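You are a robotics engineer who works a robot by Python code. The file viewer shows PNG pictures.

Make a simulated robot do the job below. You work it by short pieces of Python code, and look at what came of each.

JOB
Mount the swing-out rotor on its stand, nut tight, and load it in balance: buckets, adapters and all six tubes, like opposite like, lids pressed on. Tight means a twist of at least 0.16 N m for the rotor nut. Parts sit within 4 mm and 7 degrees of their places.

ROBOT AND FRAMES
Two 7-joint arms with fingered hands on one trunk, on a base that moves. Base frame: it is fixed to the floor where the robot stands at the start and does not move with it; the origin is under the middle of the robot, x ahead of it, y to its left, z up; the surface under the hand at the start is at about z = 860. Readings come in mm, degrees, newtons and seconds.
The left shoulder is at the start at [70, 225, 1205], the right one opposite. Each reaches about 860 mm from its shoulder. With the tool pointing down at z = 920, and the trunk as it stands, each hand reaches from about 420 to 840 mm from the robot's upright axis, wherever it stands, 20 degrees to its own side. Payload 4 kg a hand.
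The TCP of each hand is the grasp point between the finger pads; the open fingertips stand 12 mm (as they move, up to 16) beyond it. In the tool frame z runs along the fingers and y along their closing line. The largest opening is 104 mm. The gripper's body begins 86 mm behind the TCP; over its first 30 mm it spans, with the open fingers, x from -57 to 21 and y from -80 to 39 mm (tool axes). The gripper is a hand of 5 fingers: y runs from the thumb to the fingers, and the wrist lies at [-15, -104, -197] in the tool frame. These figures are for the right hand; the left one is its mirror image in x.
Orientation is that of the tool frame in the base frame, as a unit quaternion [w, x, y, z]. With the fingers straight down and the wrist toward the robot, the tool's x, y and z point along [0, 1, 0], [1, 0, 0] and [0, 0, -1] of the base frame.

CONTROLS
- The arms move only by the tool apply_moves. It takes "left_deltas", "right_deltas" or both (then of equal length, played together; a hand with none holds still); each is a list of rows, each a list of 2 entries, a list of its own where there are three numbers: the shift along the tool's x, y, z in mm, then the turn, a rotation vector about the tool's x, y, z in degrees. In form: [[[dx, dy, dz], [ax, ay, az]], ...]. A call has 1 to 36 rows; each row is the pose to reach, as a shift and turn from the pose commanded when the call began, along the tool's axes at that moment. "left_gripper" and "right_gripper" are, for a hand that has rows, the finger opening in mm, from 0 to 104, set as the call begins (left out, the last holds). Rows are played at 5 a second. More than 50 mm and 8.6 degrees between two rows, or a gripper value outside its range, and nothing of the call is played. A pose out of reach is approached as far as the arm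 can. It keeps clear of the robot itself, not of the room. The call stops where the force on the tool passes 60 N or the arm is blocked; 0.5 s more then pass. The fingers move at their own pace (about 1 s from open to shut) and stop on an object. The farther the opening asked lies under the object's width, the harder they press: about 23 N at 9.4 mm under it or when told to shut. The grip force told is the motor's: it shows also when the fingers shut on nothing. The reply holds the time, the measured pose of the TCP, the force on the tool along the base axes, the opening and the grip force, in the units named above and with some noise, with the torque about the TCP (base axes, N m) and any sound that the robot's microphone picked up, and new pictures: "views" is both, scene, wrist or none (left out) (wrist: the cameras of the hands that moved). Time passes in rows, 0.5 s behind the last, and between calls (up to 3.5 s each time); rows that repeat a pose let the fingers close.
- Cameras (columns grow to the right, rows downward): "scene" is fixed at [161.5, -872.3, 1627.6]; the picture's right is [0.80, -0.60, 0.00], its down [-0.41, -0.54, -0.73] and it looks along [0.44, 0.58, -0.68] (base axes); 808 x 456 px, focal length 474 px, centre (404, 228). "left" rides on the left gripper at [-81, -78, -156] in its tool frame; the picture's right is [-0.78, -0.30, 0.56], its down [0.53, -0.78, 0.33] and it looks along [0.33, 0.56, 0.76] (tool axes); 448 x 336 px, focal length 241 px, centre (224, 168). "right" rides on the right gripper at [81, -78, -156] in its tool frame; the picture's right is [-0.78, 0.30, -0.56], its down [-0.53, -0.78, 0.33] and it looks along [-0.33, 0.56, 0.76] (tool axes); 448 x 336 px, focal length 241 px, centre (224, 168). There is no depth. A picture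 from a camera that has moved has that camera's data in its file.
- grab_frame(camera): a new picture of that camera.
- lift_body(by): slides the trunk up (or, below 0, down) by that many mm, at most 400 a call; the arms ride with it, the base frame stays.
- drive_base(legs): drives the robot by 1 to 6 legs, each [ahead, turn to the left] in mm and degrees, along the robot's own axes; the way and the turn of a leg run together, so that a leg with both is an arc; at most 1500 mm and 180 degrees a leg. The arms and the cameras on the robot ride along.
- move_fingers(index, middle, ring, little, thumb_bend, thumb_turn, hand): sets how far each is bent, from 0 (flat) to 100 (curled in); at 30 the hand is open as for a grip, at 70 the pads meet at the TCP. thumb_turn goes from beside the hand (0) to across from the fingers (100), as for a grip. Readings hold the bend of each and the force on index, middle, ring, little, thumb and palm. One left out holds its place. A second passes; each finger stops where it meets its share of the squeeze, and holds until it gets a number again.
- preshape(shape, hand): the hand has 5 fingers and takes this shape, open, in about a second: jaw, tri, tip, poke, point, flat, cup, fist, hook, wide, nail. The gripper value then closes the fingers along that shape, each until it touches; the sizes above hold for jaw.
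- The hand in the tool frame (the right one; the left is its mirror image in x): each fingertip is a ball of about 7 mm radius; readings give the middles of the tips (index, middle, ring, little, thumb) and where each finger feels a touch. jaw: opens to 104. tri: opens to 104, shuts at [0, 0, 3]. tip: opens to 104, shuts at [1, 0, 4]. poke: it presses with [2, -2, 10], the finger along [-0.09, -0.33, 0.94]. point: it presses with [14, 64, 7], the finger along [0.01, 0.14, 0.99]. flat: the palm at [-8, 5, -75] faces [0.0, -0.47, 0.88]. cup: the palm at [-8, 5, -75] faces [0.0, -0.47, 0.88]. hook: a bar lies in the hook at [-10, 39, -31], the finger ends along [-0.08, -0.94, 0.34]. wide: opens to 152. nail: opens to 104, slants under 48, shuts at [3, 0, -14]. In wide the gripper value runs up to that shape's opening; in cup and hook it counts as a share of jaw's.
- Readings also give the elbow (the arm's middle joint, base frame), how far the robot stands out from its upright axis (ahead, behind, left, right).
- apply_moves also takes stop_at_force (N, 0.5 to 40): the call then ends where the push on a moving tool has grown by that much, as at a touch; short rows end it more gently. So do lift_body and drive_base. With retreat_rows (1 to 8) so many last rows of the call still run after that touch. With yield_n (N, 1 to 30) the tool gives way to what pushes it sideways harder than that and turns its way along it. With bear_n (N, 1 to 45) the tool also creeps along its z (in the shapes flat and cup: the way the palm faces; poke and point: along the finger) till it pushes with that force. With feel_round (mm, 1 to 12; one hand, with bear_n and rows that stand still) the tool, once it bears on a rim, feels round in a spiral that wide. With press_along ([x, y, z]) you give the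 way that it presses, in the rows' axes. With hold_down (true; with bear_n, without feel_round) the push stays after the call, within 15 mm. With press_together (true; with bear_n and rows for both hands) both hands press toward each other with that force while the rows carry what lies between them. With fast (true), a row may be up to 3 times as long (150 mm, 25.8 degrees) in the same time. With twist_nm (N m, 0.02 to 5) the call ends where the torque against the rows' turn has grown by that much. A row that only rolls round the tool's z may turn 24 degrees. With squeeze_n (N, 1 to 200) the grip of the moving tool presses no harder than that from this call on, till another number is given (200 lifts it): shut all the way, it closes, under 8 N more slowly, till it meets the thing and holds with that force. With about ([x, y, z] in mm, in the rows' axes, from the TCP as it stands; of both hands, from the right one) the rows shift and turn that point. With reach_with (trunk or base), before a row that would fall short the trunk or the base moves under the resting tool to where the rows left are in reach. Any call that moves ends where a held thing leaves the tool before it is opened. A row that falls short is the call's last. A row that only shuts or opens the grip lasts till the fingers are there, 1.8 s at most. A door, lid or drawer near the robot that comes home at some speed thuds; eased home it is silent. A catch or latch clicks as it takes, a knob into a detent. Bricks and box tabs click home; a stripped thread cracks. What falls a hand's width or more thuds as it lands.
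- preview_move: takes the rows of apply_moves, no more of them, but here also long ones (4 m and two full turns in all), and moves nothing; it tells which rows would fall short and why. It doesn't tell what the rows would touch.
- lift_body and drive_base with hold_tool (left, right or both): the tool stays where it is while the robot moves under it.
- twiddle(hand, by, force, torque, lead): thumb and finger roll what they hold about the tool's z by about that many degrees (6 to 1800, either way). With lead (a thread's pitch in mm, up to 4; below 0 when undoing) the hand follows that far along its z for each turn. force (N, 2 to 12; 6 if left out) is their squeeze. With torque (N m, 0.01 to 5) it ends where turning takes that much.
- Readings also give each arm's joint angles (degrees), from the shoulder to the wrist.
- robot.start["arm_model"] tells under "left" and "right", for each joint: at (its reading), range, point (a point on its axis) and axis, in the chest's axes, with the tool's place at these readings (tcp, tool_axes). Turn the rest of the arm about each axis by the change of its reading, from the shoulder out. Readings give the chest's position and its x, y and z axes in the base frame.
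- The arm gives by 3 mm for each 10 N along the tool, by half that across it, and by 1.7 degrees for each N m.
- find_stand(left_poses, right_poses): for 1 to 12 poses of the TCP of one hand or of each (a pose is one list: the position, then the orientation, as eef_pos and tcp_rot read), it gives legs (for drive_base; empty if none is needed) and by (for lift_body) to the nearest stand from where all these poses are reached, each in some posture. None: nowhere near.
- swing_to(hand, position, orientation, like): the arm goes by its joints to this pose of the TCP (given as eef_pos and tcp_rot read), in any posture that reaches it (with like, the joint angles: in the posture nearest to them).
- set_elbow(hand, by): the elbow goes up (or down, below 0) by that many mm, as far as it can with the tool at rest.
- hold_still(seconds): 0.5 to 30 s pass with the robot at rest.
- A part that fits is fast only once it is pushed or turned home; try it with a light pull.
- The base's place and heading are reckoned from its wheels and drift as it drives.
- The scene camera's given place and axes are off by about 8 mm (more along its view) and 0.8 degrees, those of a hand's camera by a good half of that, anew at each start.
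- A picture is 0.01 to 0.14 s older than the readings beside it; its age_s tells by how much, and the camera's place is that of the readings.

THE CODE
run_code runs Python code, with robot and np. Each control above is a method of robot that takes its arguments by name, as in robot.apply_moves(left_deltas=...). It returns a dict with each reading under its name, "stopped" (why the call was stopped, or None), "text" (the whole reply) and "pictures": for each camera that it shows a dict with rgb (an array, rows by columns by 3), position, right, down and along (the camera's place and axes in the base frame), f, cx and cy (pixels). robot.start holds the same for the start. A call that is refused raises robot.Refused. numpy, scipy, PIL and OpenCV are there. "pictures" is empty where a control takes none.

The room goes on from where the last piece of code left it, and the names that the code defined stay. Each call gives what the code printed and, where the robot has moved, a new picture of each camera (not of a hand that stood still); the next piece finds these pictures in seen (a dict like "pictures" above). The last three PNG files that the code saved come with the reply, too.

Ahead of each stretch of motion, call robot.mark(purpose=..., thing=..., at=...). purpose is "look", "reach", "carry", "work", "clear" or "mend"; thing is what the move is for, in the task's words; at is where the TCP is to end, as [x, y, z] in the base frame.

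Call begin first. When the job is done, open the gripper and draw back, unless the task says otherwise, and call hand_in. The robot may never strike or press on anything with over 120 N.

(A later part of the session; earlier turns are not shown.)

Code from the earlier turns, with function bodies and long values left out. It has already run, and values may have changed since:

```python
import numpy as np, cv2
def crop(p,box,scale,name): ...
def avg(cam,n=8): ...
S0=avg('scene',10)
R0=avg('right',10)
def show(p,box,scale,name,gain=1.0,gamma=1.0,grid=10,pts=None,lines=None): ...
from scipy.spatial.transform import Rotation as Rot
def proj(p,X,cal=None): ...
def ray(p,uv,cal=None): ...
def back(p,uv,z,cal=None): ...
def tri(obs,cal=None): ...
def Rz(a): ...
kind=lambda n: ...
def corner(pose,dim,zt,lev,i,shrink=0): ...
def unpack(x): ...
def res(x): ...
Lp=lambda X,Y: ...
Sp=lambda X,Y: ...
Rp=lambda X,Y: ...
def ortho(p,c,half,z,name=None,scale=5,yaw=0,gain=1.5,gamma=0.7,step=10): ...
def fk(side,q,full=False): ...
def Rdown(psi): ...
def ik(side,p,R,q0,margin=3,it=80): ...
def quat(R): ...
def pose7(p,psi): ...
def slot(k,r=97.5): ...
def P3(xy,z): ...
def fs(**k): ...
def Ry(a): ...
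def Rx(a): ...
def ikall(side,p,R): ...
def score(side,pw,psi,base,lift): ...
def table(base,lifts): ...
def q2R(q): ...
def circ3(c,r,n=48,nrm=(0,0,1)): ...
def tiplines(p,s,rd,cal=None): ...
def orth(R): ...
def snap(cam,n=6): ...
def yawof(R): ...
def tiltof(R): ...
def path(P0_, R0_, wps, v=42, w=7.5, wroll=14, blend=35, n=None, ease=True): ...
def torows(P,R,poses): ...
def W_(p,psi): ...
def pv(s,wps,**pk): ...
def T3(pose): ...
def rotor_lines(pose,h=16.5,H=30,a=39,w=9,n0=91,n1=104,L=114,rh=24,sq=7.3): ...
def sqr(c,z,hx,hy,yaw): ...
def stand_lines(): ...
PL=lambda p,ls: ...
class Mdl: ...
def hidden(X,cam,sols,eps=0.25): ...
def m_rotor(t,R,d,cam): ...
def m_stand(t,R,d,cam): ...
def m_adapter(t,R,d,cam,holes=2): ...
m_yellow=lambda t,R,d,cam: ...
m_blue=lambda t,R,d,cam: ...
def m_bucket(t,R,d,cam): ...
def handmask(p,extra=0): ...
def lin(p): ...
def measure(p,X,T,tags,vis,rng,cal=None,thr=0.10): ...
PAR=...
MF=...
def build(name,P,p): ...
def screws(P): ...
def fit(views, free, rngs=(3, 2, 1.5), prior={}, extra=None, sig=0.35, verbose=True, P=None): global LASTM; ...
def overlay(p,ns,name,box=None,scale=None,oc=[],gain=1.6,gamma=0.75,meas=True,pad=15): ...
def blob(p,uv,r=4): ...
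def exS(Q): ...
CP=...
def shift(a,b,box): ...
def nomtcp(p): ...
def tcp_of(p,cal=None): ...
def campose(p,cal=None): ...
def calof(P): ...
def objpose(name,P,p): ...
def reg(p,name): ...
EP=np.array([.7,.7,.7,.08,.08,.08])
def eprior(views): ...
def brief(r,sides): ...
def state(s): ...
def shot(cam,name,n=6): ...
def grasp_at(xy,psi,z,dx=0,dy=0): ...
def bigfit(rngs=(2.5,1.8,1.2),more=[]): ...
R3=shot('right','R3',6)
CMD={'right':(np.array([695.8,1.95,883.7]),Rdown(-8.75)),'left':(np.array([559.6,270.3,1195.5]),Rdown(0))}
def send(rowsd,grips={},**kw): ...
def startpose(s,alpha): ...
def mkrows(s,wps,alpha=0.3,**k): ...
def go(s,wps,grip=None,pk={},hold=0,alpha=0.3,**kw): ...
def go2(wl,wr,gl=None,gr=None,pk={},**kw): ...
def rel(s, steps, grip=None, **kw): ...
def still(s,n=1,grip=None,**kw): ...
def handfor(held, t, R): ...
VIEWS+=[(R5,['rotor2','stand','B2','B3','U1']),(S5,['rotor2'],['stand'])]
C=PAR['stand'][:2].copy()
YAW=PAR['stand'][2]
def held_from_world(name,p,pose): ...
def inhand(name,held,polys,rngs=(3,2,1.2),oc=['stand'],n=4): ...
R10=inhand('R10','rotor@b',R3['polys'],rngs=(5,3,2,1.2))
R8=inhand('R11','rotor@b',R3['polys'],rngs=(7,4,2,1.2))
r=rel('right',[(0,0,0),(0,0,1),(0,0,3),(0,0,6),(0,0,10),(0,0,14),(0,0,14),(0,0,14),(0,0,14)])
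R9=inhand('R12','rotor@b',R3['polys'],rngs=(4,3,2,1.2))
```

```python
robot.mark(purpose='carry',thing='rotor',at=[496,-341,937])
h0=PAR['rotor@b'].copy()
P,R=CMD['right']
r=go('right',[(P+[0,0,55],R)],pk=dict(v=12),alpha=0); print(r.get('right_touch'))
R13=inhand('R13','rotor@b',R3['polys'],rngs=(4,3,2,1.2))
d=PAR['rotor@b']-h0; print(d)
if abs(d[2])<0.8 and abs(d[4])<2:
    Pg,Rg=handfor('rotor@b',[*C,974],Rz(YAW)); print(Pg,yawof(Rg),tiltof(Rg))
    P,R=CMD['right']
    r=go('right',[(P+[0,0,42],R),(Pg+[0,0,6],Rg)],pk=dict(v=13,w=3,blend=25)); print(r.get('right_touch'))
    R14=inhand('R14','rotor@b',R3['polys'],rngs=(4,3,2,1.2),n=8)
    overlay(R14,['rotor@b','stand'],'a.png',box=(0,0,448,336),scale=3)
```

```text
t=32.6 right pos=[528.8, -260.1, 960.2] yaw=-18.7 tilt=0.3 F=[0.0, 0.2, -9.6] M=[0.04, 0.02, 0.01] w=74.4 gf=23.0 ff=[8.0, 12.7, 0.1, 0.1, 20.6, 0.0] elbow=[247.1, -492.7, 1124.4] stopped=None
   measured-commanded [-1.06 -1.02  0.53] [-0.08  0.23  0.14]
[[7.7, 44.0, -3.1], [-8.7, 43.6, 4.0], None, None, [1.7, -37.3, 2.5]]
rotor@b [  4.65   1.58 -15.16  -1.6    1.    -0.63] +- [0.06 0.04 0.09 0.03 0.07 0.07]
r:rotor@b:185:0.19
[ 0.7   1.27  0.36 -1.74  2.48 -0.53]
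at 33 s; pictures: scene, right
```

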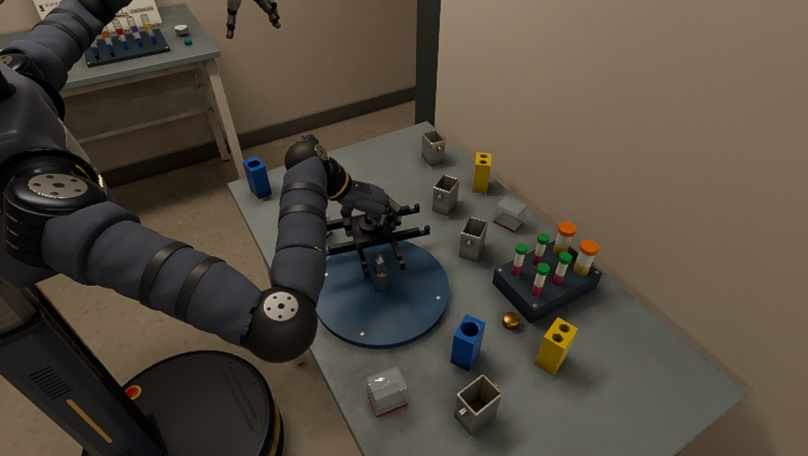

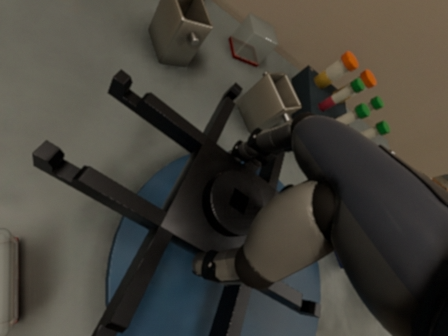

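```python
hh=PAR['rotor@b'].copy()
Pg,Rg=handfor('rotor@b',[*C,978],Rz(YAW)); print(Pg,yawof(Rg),tiltof(Rg))
P,R=CMD['right']
r=go('right',[(P+[0,0,40],R),(Pg,Rg)],pk=dict(v=12,w=2.5,blend=25)); print(r.get('right_touch'),r['right_fingertips'])
R14=inhand('R14','rotor@b',R3['polys'],rngs=(5,3,2,1.2),n=8)
overlay(R14,['rotor@b','stand'],'a.png',box=(0,0,448,336),scale=3)
```

```text
[ 495.43 -342.03  993.24] -4.882243478180783 1.1834800592945733
t=35.4 right pos=[493.7, -342.2, 993.3] yaw=-5.2 tilt=1.1 F=[-0.3, 0.2, -9.9] M=[0.0, 0.01, 0.0] w=75.4 gf=23.0 ff=[7.4, 13.3, 0.0, 0.0, 21.1, 0.0] elbow=[151.6, -541.4, 1175.9] stopped=None
   measured-commanded [-1.48 -0.05  0.36] [ 0.12  0.07 -0.19]
[[9.0, 44.1, -3.0], [-8.5, 44.2, 4.5], None, None, [0.1, -36.5, 2.9]] [[8.1, 49.1, 6.3], [-9.1, 48.2, 3.2], [-24.9, -5.1, -65.1], [-36.8, -5.5, -70.3], [0.5, -41.7, 2.6]]
rotor@b [  4.69   0.13 -15.68  -0.24  -1.48  -0.13] +- [0.06 0.04 0.08 0.03 0.07 0.07]
r:rotor@b:191:0.16
at 35 s; pictures: scene, right, a.png
```

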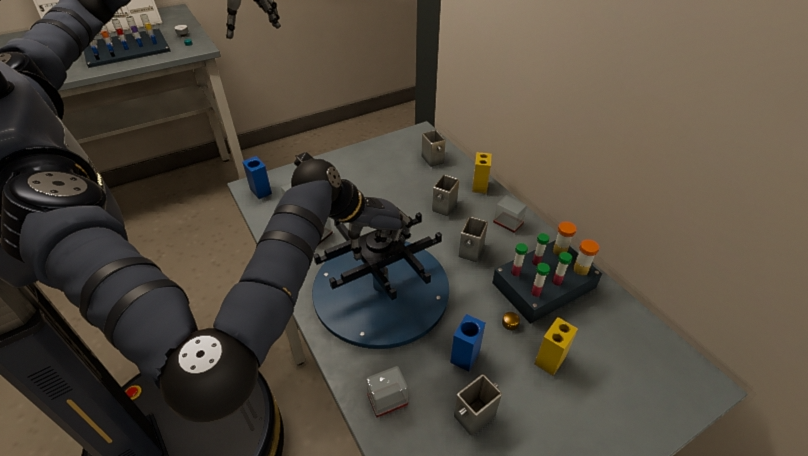

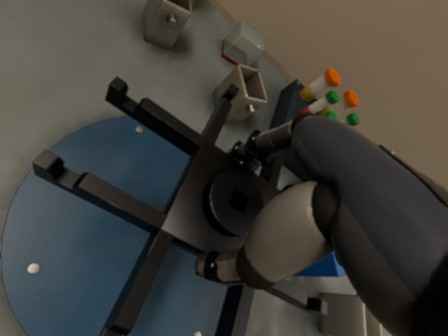

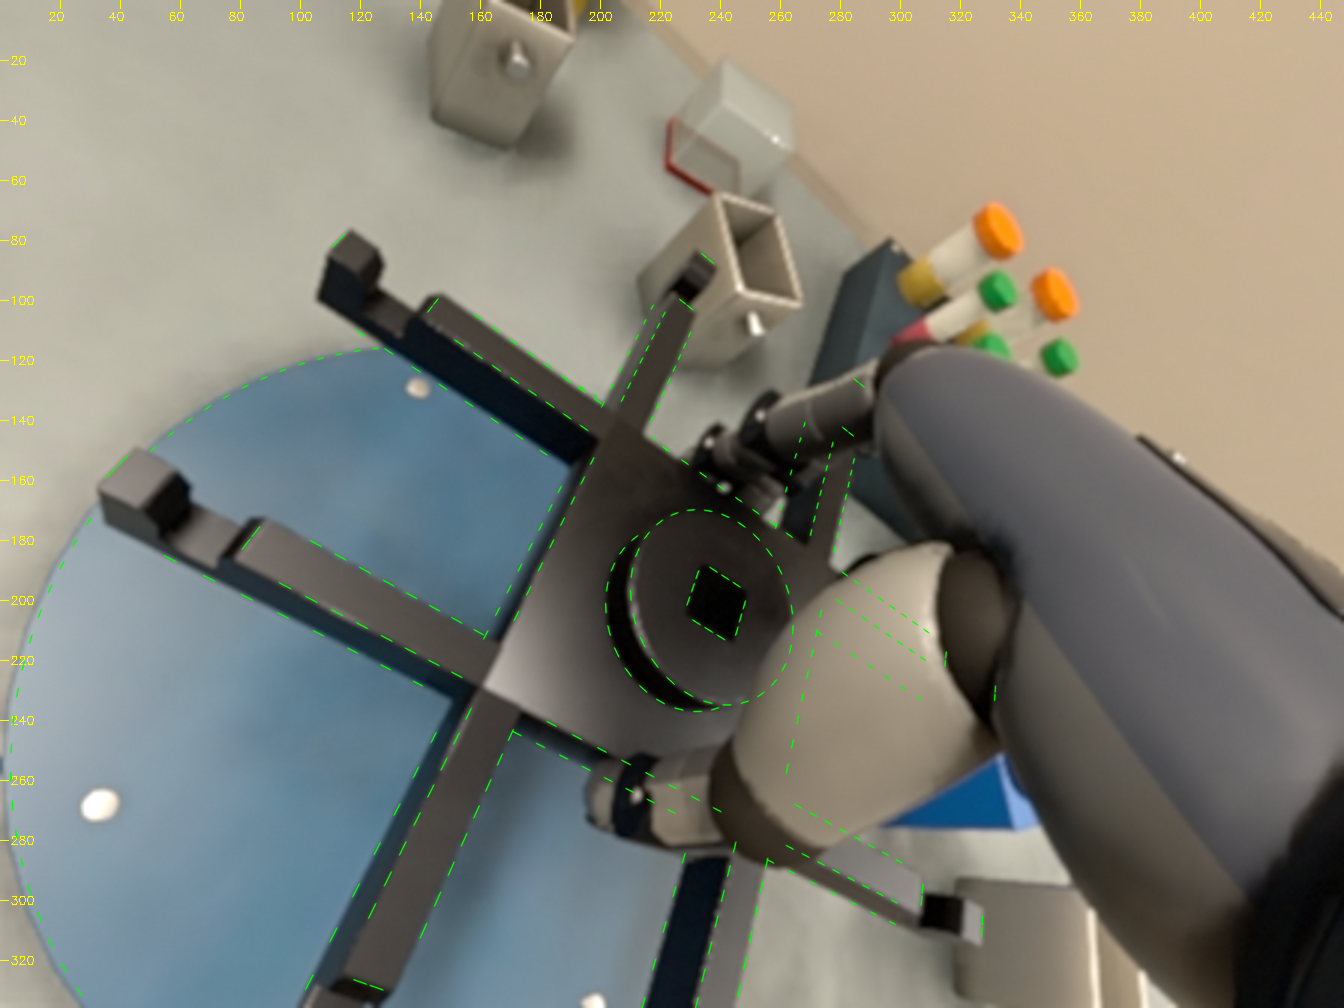

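```python
def locate(p,names,oc=[],scr=[],rngs=(3,2,1.2),verbose=True):
    obs=[]
    for i in scr:
        X=screws(PAR)[i]; rr=int(4.6*p['f']/np.linalg.norm(X-campose(p)[0])+2.5); obs.append((i,blob(p,proj(p,X),rr)))
    ex=(lambda Q:np.concatenate([(proj(p,screws(Q)[i],calof(Q))-u)/0.25 for i,u in obs])) if obs else None
    fit([(p,names,oc)],[p['drift']],prior={p['drift']:(np.zeros(6),EP*1.3)},extra=ex,rngs=rngs,sig=0.5,verbose=verbose)
    return obs
def wpose(name,p):
    t,R=objpose(name,PAR,p); return t,Rot.from_matrix(R).as_euler('ZXY',degrees=True)
locate(R14,['stand:disc','B2','B3'],['rotor@b'],scr=[0,3])
t,e=wpose('rotor@b',R14); print('rotor',t,e,'stand',C,YAW)
d=np.array([C[0]-t[0],C[1]-t[1]]); print(d,YAW-e[0])
```

```text
e_R14 [ 0.51 -1.13  1.33 -0.11  0.01 -0.01] +- [0.2  0.2  0.31 0.07 0.08 0.03]
r:stand:33:0.30 r:B2:32:0.08 r:B3:55:0.08
rotor [ 499.16 -343.43  978.96] [-5.33 -2.43  0.54] stand [ 500.   -341.09] -6.48451507372099
[0.84 2.33] -1.1534901366783554
at 35 s; pictures: none, as the robot has not moved
```

```python
P,R=CMD['right']
Rn=Rz(-0.9)@Rx(1.5)@R
d=np.array([0.8,1.7,0])
r=go('right',[(P+d+[0,0,-8],Rn),(P+d+[0,0,-62],Rn)],pk=dict(v=4,blend=3),alpha=0,stop_at_force=4); print(r.get('right_touch'))
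R15=inhand('R15','rotor@b',R3['polys'],rngs=(5,3,2,1.2),n=6)
locate(R15,['stand:disc','B3'],['rotor@b'],scr=[0,3])
t,e=wpose('rotor@b',R15); print('rotor',t,e,'stand',C,YAW)
overlay(R15,['rotor@b','stand'],'a.png',box=(0,0,448,336),scale=2.6)
```

```text
t=39.3 right pos=[495.1, -341.3, 938.9] yaw=-5.9 tilt=0.9 F=[-0.5, -1.7, -9.4] M=[-0.01, 0.05, -0.01] w=72.6 gf=22.8 ff=[7.0, 13.0, 0.1, 0.0, 20.0, 0.1] elbow=[151.7, -541.7, 1159.6] stopped=stopped in row 17 (right hand): the force on the tool changed by as much as was asked; the commanded pose now lies on the row's line, as far along as the tool got
   > stopped in row 17 (right hand): the force on the tool changed by as much as was asked; the commanded pose now lies on the row's line, as far along as the tool got
[[8.2, 44.1, -1.4], [-8.6, 43.4, 4.3], None, None, [0.3, -36.7, 3.5]]
rotor@b [  4.84   0.2  -15.88  -0.49  -0.62  -0.4 ] +- [0.06 0.05 0.1  0.03 0.08 0.07]
r:rotor@b:188:0.17
e_R15 [ 1.1  -0.6   1.43  0.09  0.06 -0.08] +- [0.14 0.14 0.26 0.08 0.08 0.04]
r:stand:40:0.19 r:B3:55:0.18
rotor [ 500.59 -341.6   924.72] [-6.47 -0.05  0.45] stand [ 500.   -341.09] -6.48451507372099
at 39 s; pictures: scene, right, a.png
```

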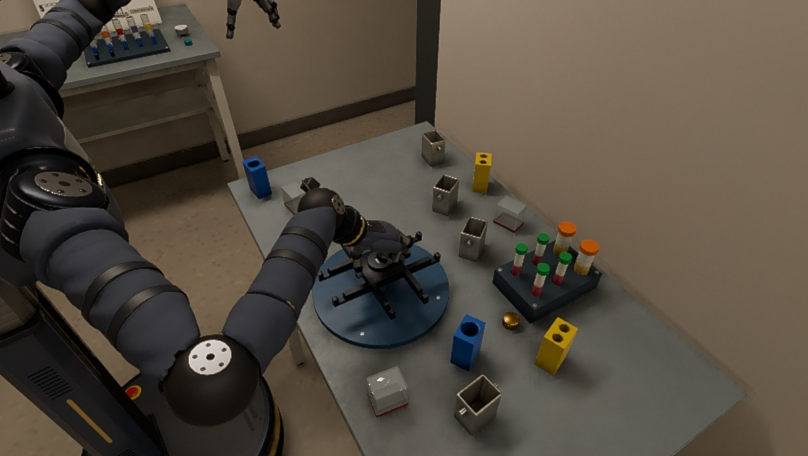

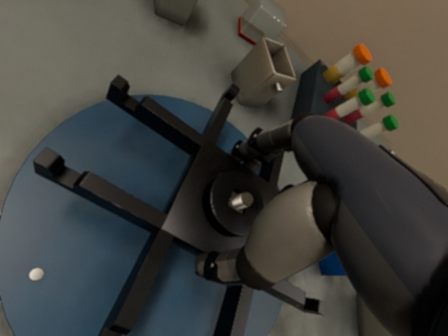

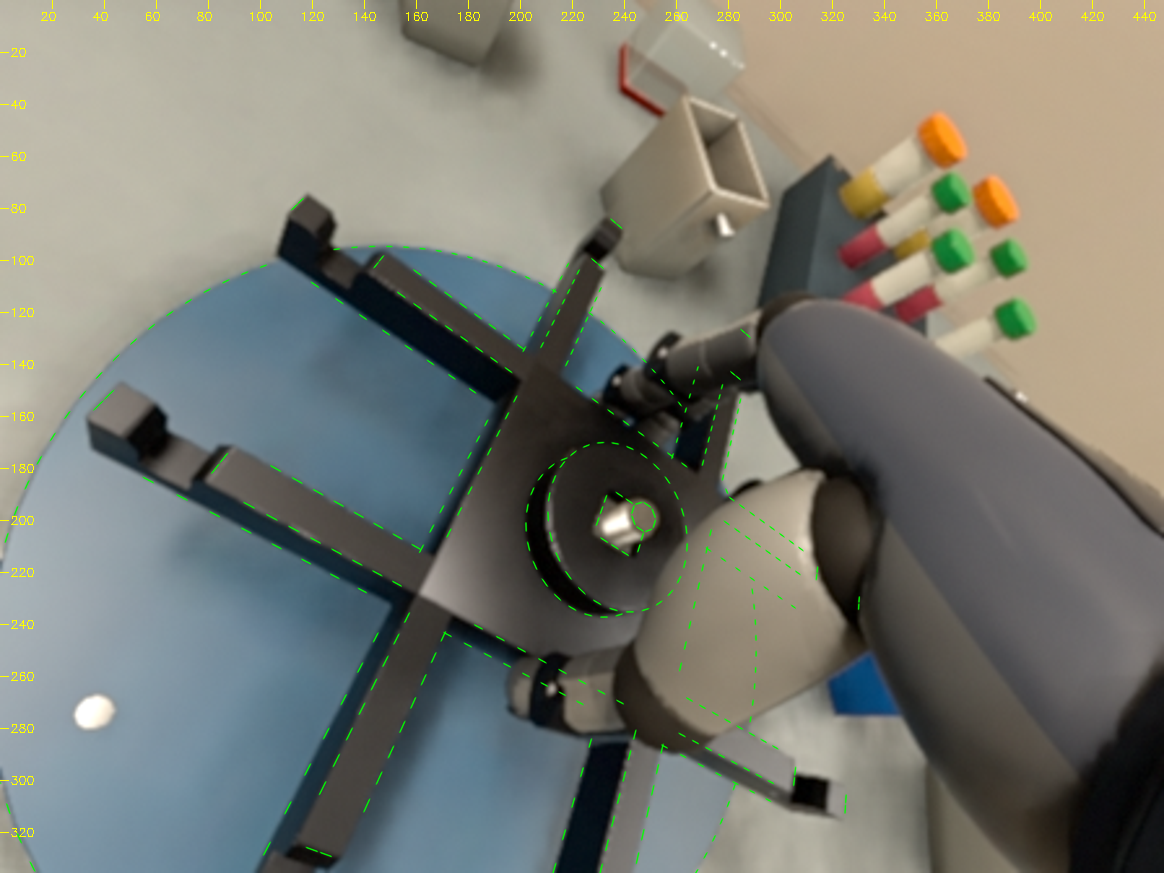

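```python
r=rel('right',[(0,0,-2),(0,0,-3.5),(0,0,-5),(0,0,-5),(0,0,-5)],stop_at_force=12); print(r.get('right_mean force'))
R16=inhand('R16','rotor@b',R3['polys'],rngs=(3,2,1.2),n=6)
locate(R16,['stand:disc','B3'],['rotor@b'],scr=[3])
t,e=wpose('rotor@b',R16); print('rotor',t,e,'stand',C,YAW)
S16=shot('scene','S16',8)
nut,_=tri([(S0,(511,320.8)),(R0,(249.8,175.8))]);print(nut)
zt=PAR['zt'][0]
show(S0,(495,305,530,337),30,'a.png',gain=1.6,gamma=0.8,grid=5,lines=PL(S0,[circ3([nut[0],nut[1],zt+z],15) for z in (0,16)]))
show(R0,(235,162,265,190),30,'b.png',gain=1.6,gamma=0.8,grid=5,lines=PL(R0,[circ3([nut[0],nut[1],zt+z],15) for z in (0,16)]))
```

```text
t=40.4 right pos=[495.0, -342.3, 937.2] yaw=-6.0 tilt=0.5 F=[-0.3, -1.1, -3.3] M=[-0.02, -0.01, -0.01] w=71.3 gf=23.2 ff=[6.9, 12.8, 0.1, 0.0, 19.9, 0.1] elbow=[154.0, -545.1, 1160.0] stopped=None
   measured-commanded [ 0.75 -0.83  3.01] [-0.14 -0.35 -0.16]
[-0.83, -1.04, -3.7]
rotor@b [  4.91   0.53 -15.58  -0.8   -0.48  -0.52] +- [0.06 0.05 0.1  0.03 0.08 0.07]
r:rotor@b:189:0.18
e_R16 [ 0.02  0.06  0.37 -0.   -0.04  0.04] +- [0.14 0.15 0.26 0.08 0.08 0.04]
r:stand:39:0.07 r:B3:55:0.09
rotor [ 500.51 -341.52  922.02] [-6.83 -0.1  -0.14] stand [ 500.   -341.09] -6.48451507372099
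[ 653.61 -559.63  871.83]
at 40 s; pictures: scene, a.png, b.png
```

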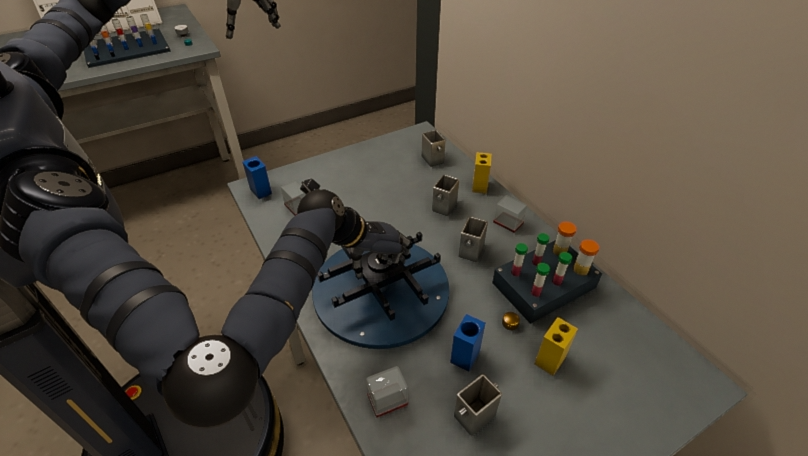

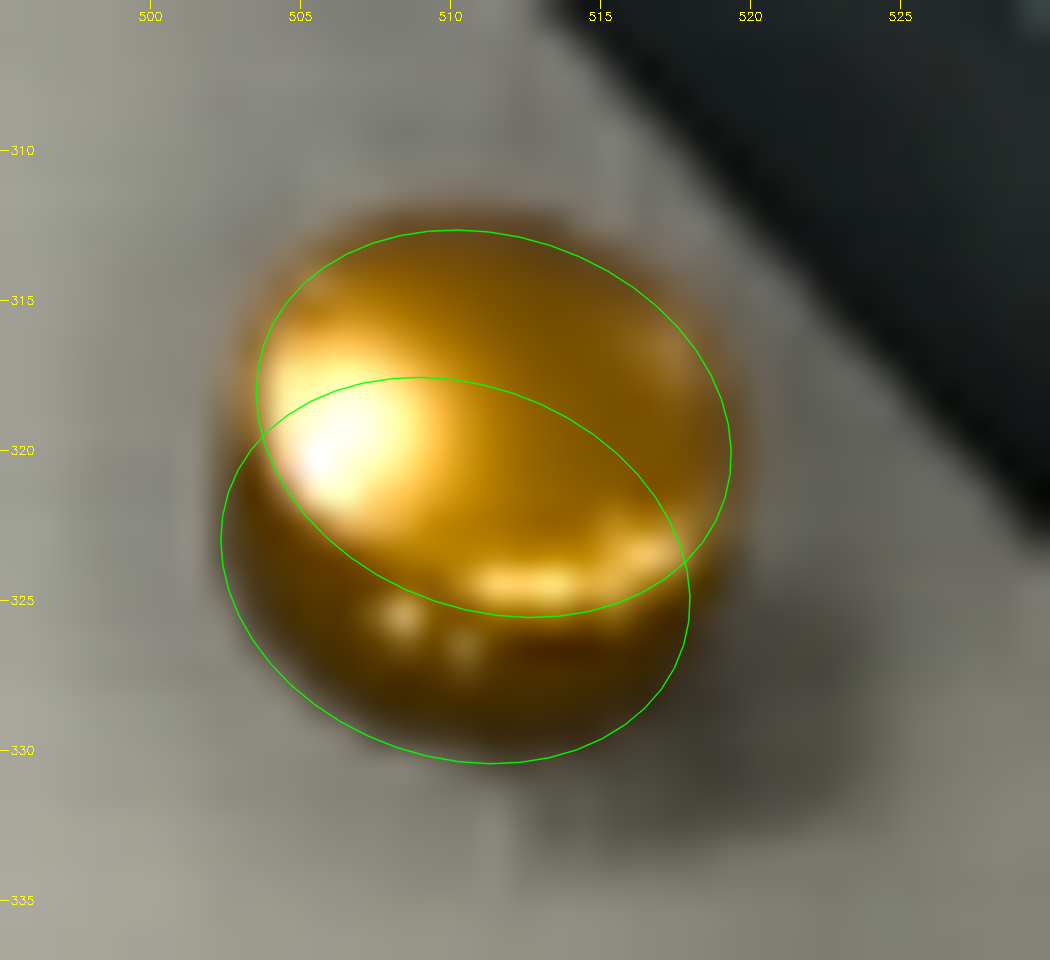

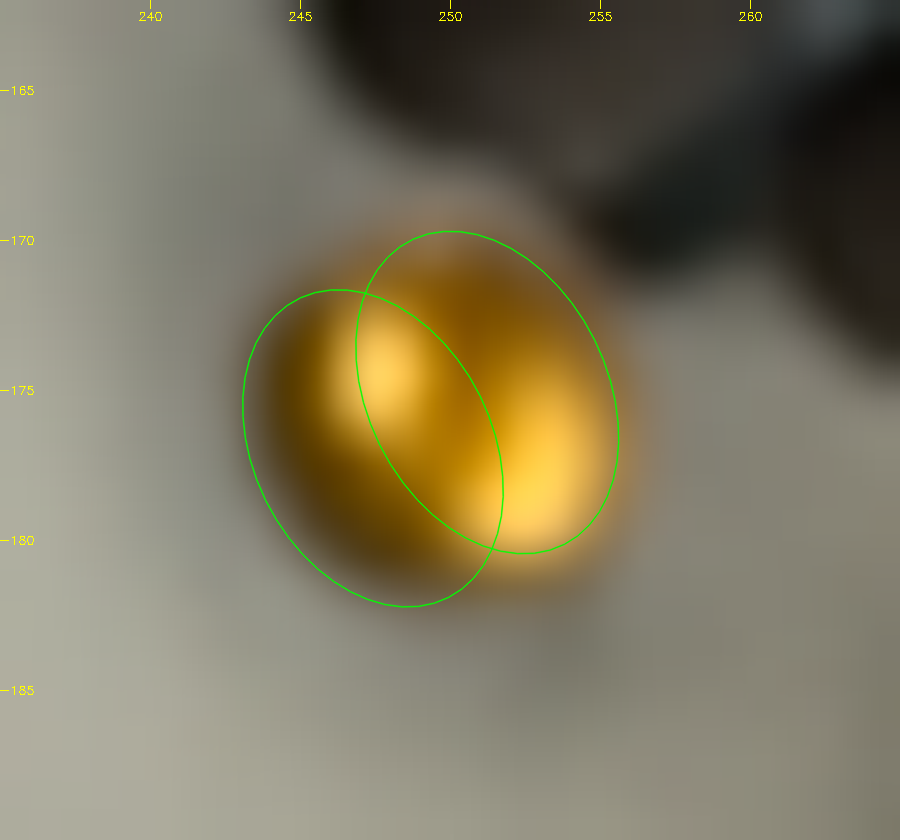

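```python
PAR['rotorS']=np.array([500.4,-341.4,922,-6.7,0,0.])
rk=[back(S0,uv,z) for uv,z in [((494.5,269.5),905),((534.5,310),905),((602,273.5),905),((530.7,323.3),zt),((492.5,283),zt),((596.5,287),zt)]];print(np.array(rk))
NUT=np.array([653.4,-559.4])
for psi in (-70,-85,-96):
    print(psi,score('right',[*NUT,877],psi,(0,0,0),0))
    pv('right',[([495,-342,1010],-6),([*NUT,1000],psi),([*NUT,877],psi)])
for psi in (60,90,120,150,-90,-110): print(psi,score('right',[*C,975],psi,(0,0,0),0))
```

```text
[[ 697.27 -464.3   905.  ]
 [ 685.8  -582.32  905.  ]
 [ 863.91 -601.71  905.  ]
 [ 686.74 -582.45  861.82]
 [ 698.81 -464.76  861.82]
 [ 865.07 -601.93  861.82]]
-70 (np.float64(34.984309743762765), np.float64(600.0156902562372))
15 rows: every row is in reach
right fingertips at the last pose, as now bent (base frame): [[679.0, -602.0, 871.0], [662.0, -607.0, 872.0], [629.0, -562.0, 941.0], [618.0, -567.0, 947.0], [640.0, -520.0, 873.0]]
-85 (np.float64(15.63717777978718), np.float64(619.3628222202128))
17 rows: every row is in reach
right fingertips at the last pose, as now bent (base frame): [[667.0, -607.0, 871.0], [650.0, -607.0, 872.0], [629.0, -556.0, 941.0], [617.0, -557.0, 947.0], [651.0, -518.0, 873.0]]
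-96 (np.float64(-1.5639882894163293), np.float64(636.5639882894163))
18 rows: every row is in reach
right fingertips at the last pose, as now bent (base frame): [[657.0, -608.0, 871.0], [640.0, -605.0, 872.0], [630.0, -551.0, 941.0], [618.0, -550.0, 947.0], [658.0, -518.0, 873.0]]
60 (np.float64(53.89955969307444), np.float64(446.86796048393524))
90 (np.float64(42.16934484163431), np.float64(497.881198661698))
120 (np.float64(27.01728610986862), np.float64(534.9026396181388))
150 (np.float64(17.482809963944675), np.float64(551.4991707268342))
-90 (np.float64(18.190311617605303), np.float64(416.58907871505613))
-110 (np.float64(15.227132181687239), np.float64(453.1542954882933))
at 40 s; pictures: scene
```

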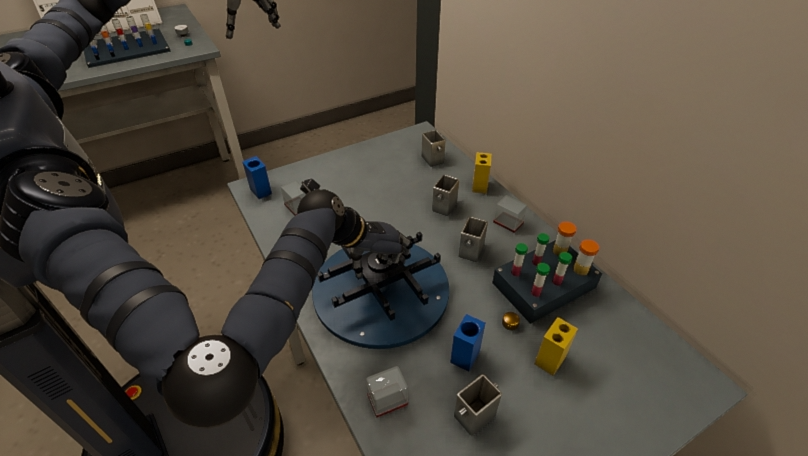

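```python
def go0(s,wps,grip,pk={},alpha=0.3,**kw):
    # first a row that only works the grip, then the path
    rows=[[[0,0,0],[0,0,0]]]+mkrows(s,wps,alpha=alpha,**pk)
    return send({s:rows},{s:grip},**kw)
P,R=CMD['right']
robot.mark(purpose='clear',thing='rotor',at=[495,-342,1000])
r=go0('right',[(P+[0,0,60],-6),([520,-400,1030],-25)],96,alpha=0,pk=dict(v=36))
R17=shot('right','R17',6);S17=shot('scene','S17',6)
robot.mark(purpose='reach',thing='rotor nut',at=[653,-559,877])
r=go('right',[([630,-535,1015],-72),([*NUT,960],-78),([*NUT,915],-78)],grip=52,pk=dict(v=36))
print(r['right_fingertips'])
R18=shot('right','R18',8);S18=shot('scene','S18',6)
show(R18,(0,0,448,336),3,'a.png',gain=1.8,gamma=0.75,grid=20,lines=PL(R18,[circ3([*NUT,zt+z],15.5) for z in (0,17)])+tiplines(R18,'right',r))
```

```text
t=44.5 right pos=[519.8, -399.5, 1028.9] yaw=-24.7 tilt=0.3 F=[0.3, 0.0, -0.4] M=[0.01, 0.0, 0.01] w=95.7 gf=0.1 ff=[0.1, 0.1, 0.0, 0.0, 0.1, 0.0] elbow=[166.2, -540.3, 1173.8] stopped=None
   measured-commanded [ 0.32  0.61 -0.3 ] [ 0.11 -0.15  0.3 ]
t=47.3 right pos=[655.1, -558.9, 916.7] yaw=-77.8 tilt=0.2 F=[0.7, 0.6, -0.6] M=[0.02, 0.02, 0.01] w=50.2 gf=0.0 ff=[0.0, 0.0, 0.1, 0.0, 0.1, 0.1] elbow=[310.4, -437.6, 1128.3] stopped=None
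   measured-commanded [2.43 0.7  1.98] [-0.1  -0.01  0.21]
[[9.4, 31.9, 3.9], [-8.9, 33.4, 3.8], [-24.8, -7.1, -55.5], [-35.9, -7.5, -61.6], [-0.5, -34.1, 3.3]]
at 47 s; pictures: scene, right, a.png
```

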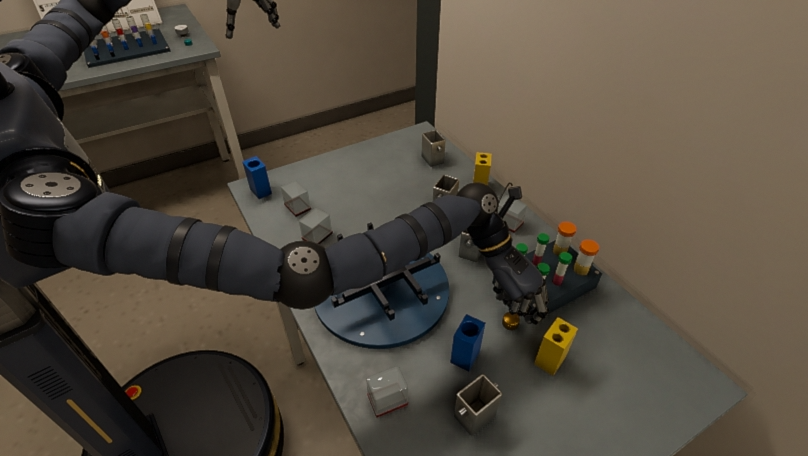

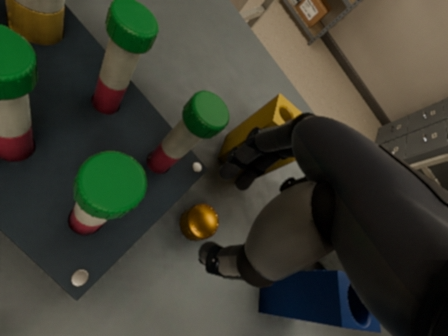

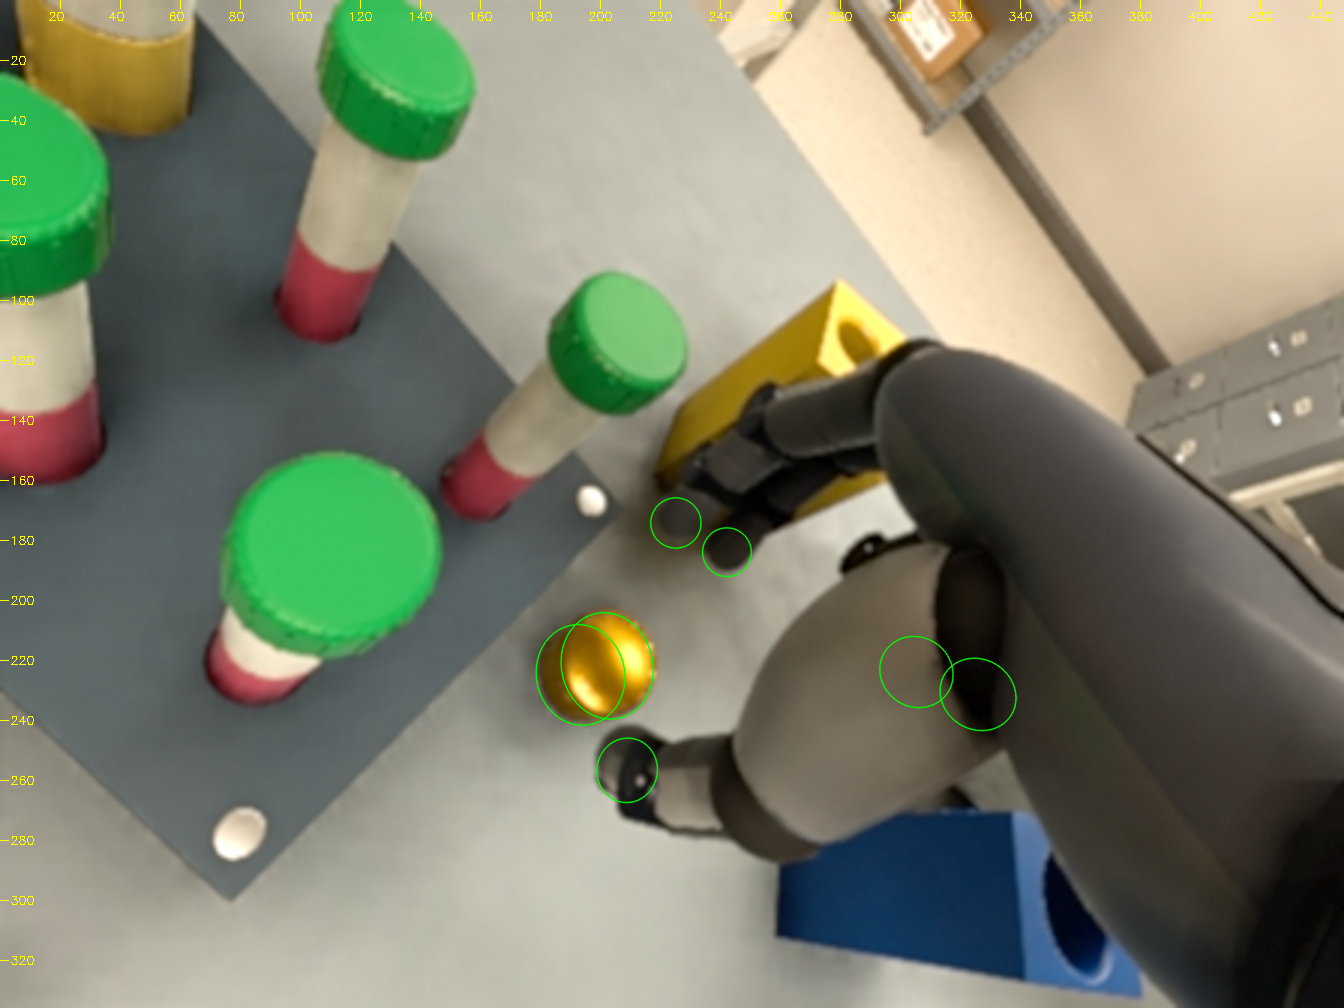

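```python
def m_nut(t,R,d,cam):
    r_,h,f=d; m=Mdl(t,R); m.circ((0,0,h-f),r_-f*0.3,24,'top'); m.circ((0,0,f),r_-f*0.3,24,'bot'); m.sil((0,0),r_,2,h-2,cam,4,'s'); m.cyl((0,0),r_-f*0.3,f,h-f)
    # keep only the outline
    X=np.concatenate(m.X);v=R.T@(cam-t);v=v[:2]/np.linalg.norm(v[:2])
    m.tag=[('in' if (g=='top' and x[:2]@v>0.15*r_) else g) for g,x in zip(m.tag,X)]
    return m
def m_tube(t,R,d,cam):
    # origin: middle of the cap's top
    rc,hc,rb,Lv=d; m=Mdl(t,R); m.circ((0,0,-0.3),rc-0.3,24,'top'); m.circ((0,0,-hc),rc,24,'cb'); m.sil((0,0),rc,-hc,0,cam,3,'cs'); m.sil((0,0),rb,-Lv,-hc,cam,14,'bs')
    m.cyl((0,0),rc,-hc,0); m.cyl((0,0),rb,-Lv,-hc+1); return m
MF.update({'n':(m_nut,'d_nut'),'G':(m_tube,'d_green'),'O':(m_tube,'d_orange')})
PAR['d_nut']=np.array([15.5,17.5,1.0]);PAR['nut']=np.array([*NUT,0.])
PAR['d_green']=np.array([10.5,10,8,68.]);PAR['d_orange']=np.array([17,10,14.5,64.])
for k,uv,z in [('G1',(521.5,248.2),978.5),('G2',(543.2,237.6),978.5),('G3',(543.3,267.8),978.5),('G4',(565.4,256.7),978.5),('O1',(567.2,227.8),974),('O2',(589.5,246.3),974)]:
    PAR[k]=np.array([*back(S0,uv,z),0,0,0])
TUB=['G1','G2','G3','G4','O1','O2']
R18['polys']=[[(214,172),(228,148),(255,125),(292,115),(320,190),(262,185),(243,194),(228,187)],[(197,250),(208,240),(240,242),(252,205),(280,176),(320,176),(338,252),(270,290),(235,282),(205,275)]]
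for p in (R14,R16,R15): p['polys']=R3['polys']
fit([(S0,TUB),(R18,['G1','G2','G3','G4']),(R16,['G1','G2','G3','G4','O1','O2'])],[(k,[0,1,2]) for k in TUB]+[('d_green',[0,1,2]),('d_orange',[0,1,2])],rngs=(4,2.5,1.5),sig=0.6)
VIEWS+=[(R18,['nut:top,bot,s','U1','Y2','G1','G2','G3','G4']),(S0,['nut:top,bot,s']+TUB),(R17,['rotorS','stand:disc']),(S17,['rotorS'],['stand']),(R16,TUB+['B3','stand:disc'],['rotor@b'])]
S17['polys']=[]
def bigfit(rngs=(2.5,1.8,1.2),more=[],fixed=[]):
    ep=eprior(VIEWS); objs=sorted({n.split(':')[0] for v in VIEWS for n in v[1]}-set(fixed))
    pr={**CP,**ep}
    fr=[]
    for o in objs:
        if o[0] in 'GO': fr.append((o,[0,1,2,4,5])); pr[o]=(np.array([*PAR[o][:3],0,0,0]),np.array([50,50,50,1,1,1.]))
        elif o[0]=='n': fr.append((o,[0,1]))
        else: fr.append(o)
    fit(VIEWS,['cal_scene','cal_left','cal_right','zt','d_rotor','d_stand','d_adapter',('d_bucket',[0,1,2,7]),'screw',('d_green',[0,1,2]),('d_orange',[0,1,2]),('d_nut',[0,1])]+fr+list(ep)+more,prior=pr,extra=exS,rngs=rngs,sig=0.5)
overlay(S17,['rotorS'],'b.png',pad=40)
overlay(R17,['rotorS','stand'],'c.png',box=(0,0,448,336),scale=2.5)
overlay(R18,['nut','U1','Y2','G1','G2','G3','G4'],'a.png',box=(0,0,448,336),scale=3)
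```

```text
G1 [ 723.24 -497.7   970.92    0.      0.      0.  ] +- [0.05 0.08 0.17]
G2 [ 778.53 -503.15  970.24    0.      0.      0.  ] +- [0.15 0.12 0.19]
G3 [ 716.59 -557.32  970.64    0.      0.      0.  ] +- [0.06 0.12 0.16]
G4 [ 771.07 -563.51  970.57    0.      0.      0.  ] +- [0.08 0.12 0.15]
O1 [ 843.5  -510.57  971.42    0.      0.      0.  ] +- [ 0.34  0.2  18.26]
O2 [ 836.46 -570.33  971.46    0.      0.      0.  ] +- [ 0.38  0.21 18.25]
d_green [11.31 -0.03  8.14 68.  ] +- [0.04 0.12 0.04]
d_orange [17.2   6.06 14.26 64.  ] +- [ 0.22 18.25  0.15]
s:G1:66:0.21 s:G2:68:0.23 s:G3:66:0.21 s:G4:65:0.20 s:O1:42:0.15 s:O2:44:0.13 r:G1:46:0.46 r:G2:10:0.57 r:G3:59:0.25 r:G4:59:0.24 r:G1:58:0.63 r:G2:61:0.24 r:G3:40:0.45 r:G4:54:0.37 r:O1:40:0.12 r:O2:25:0.19
at 47 s; pictures: b.png, c.png, a.png
```

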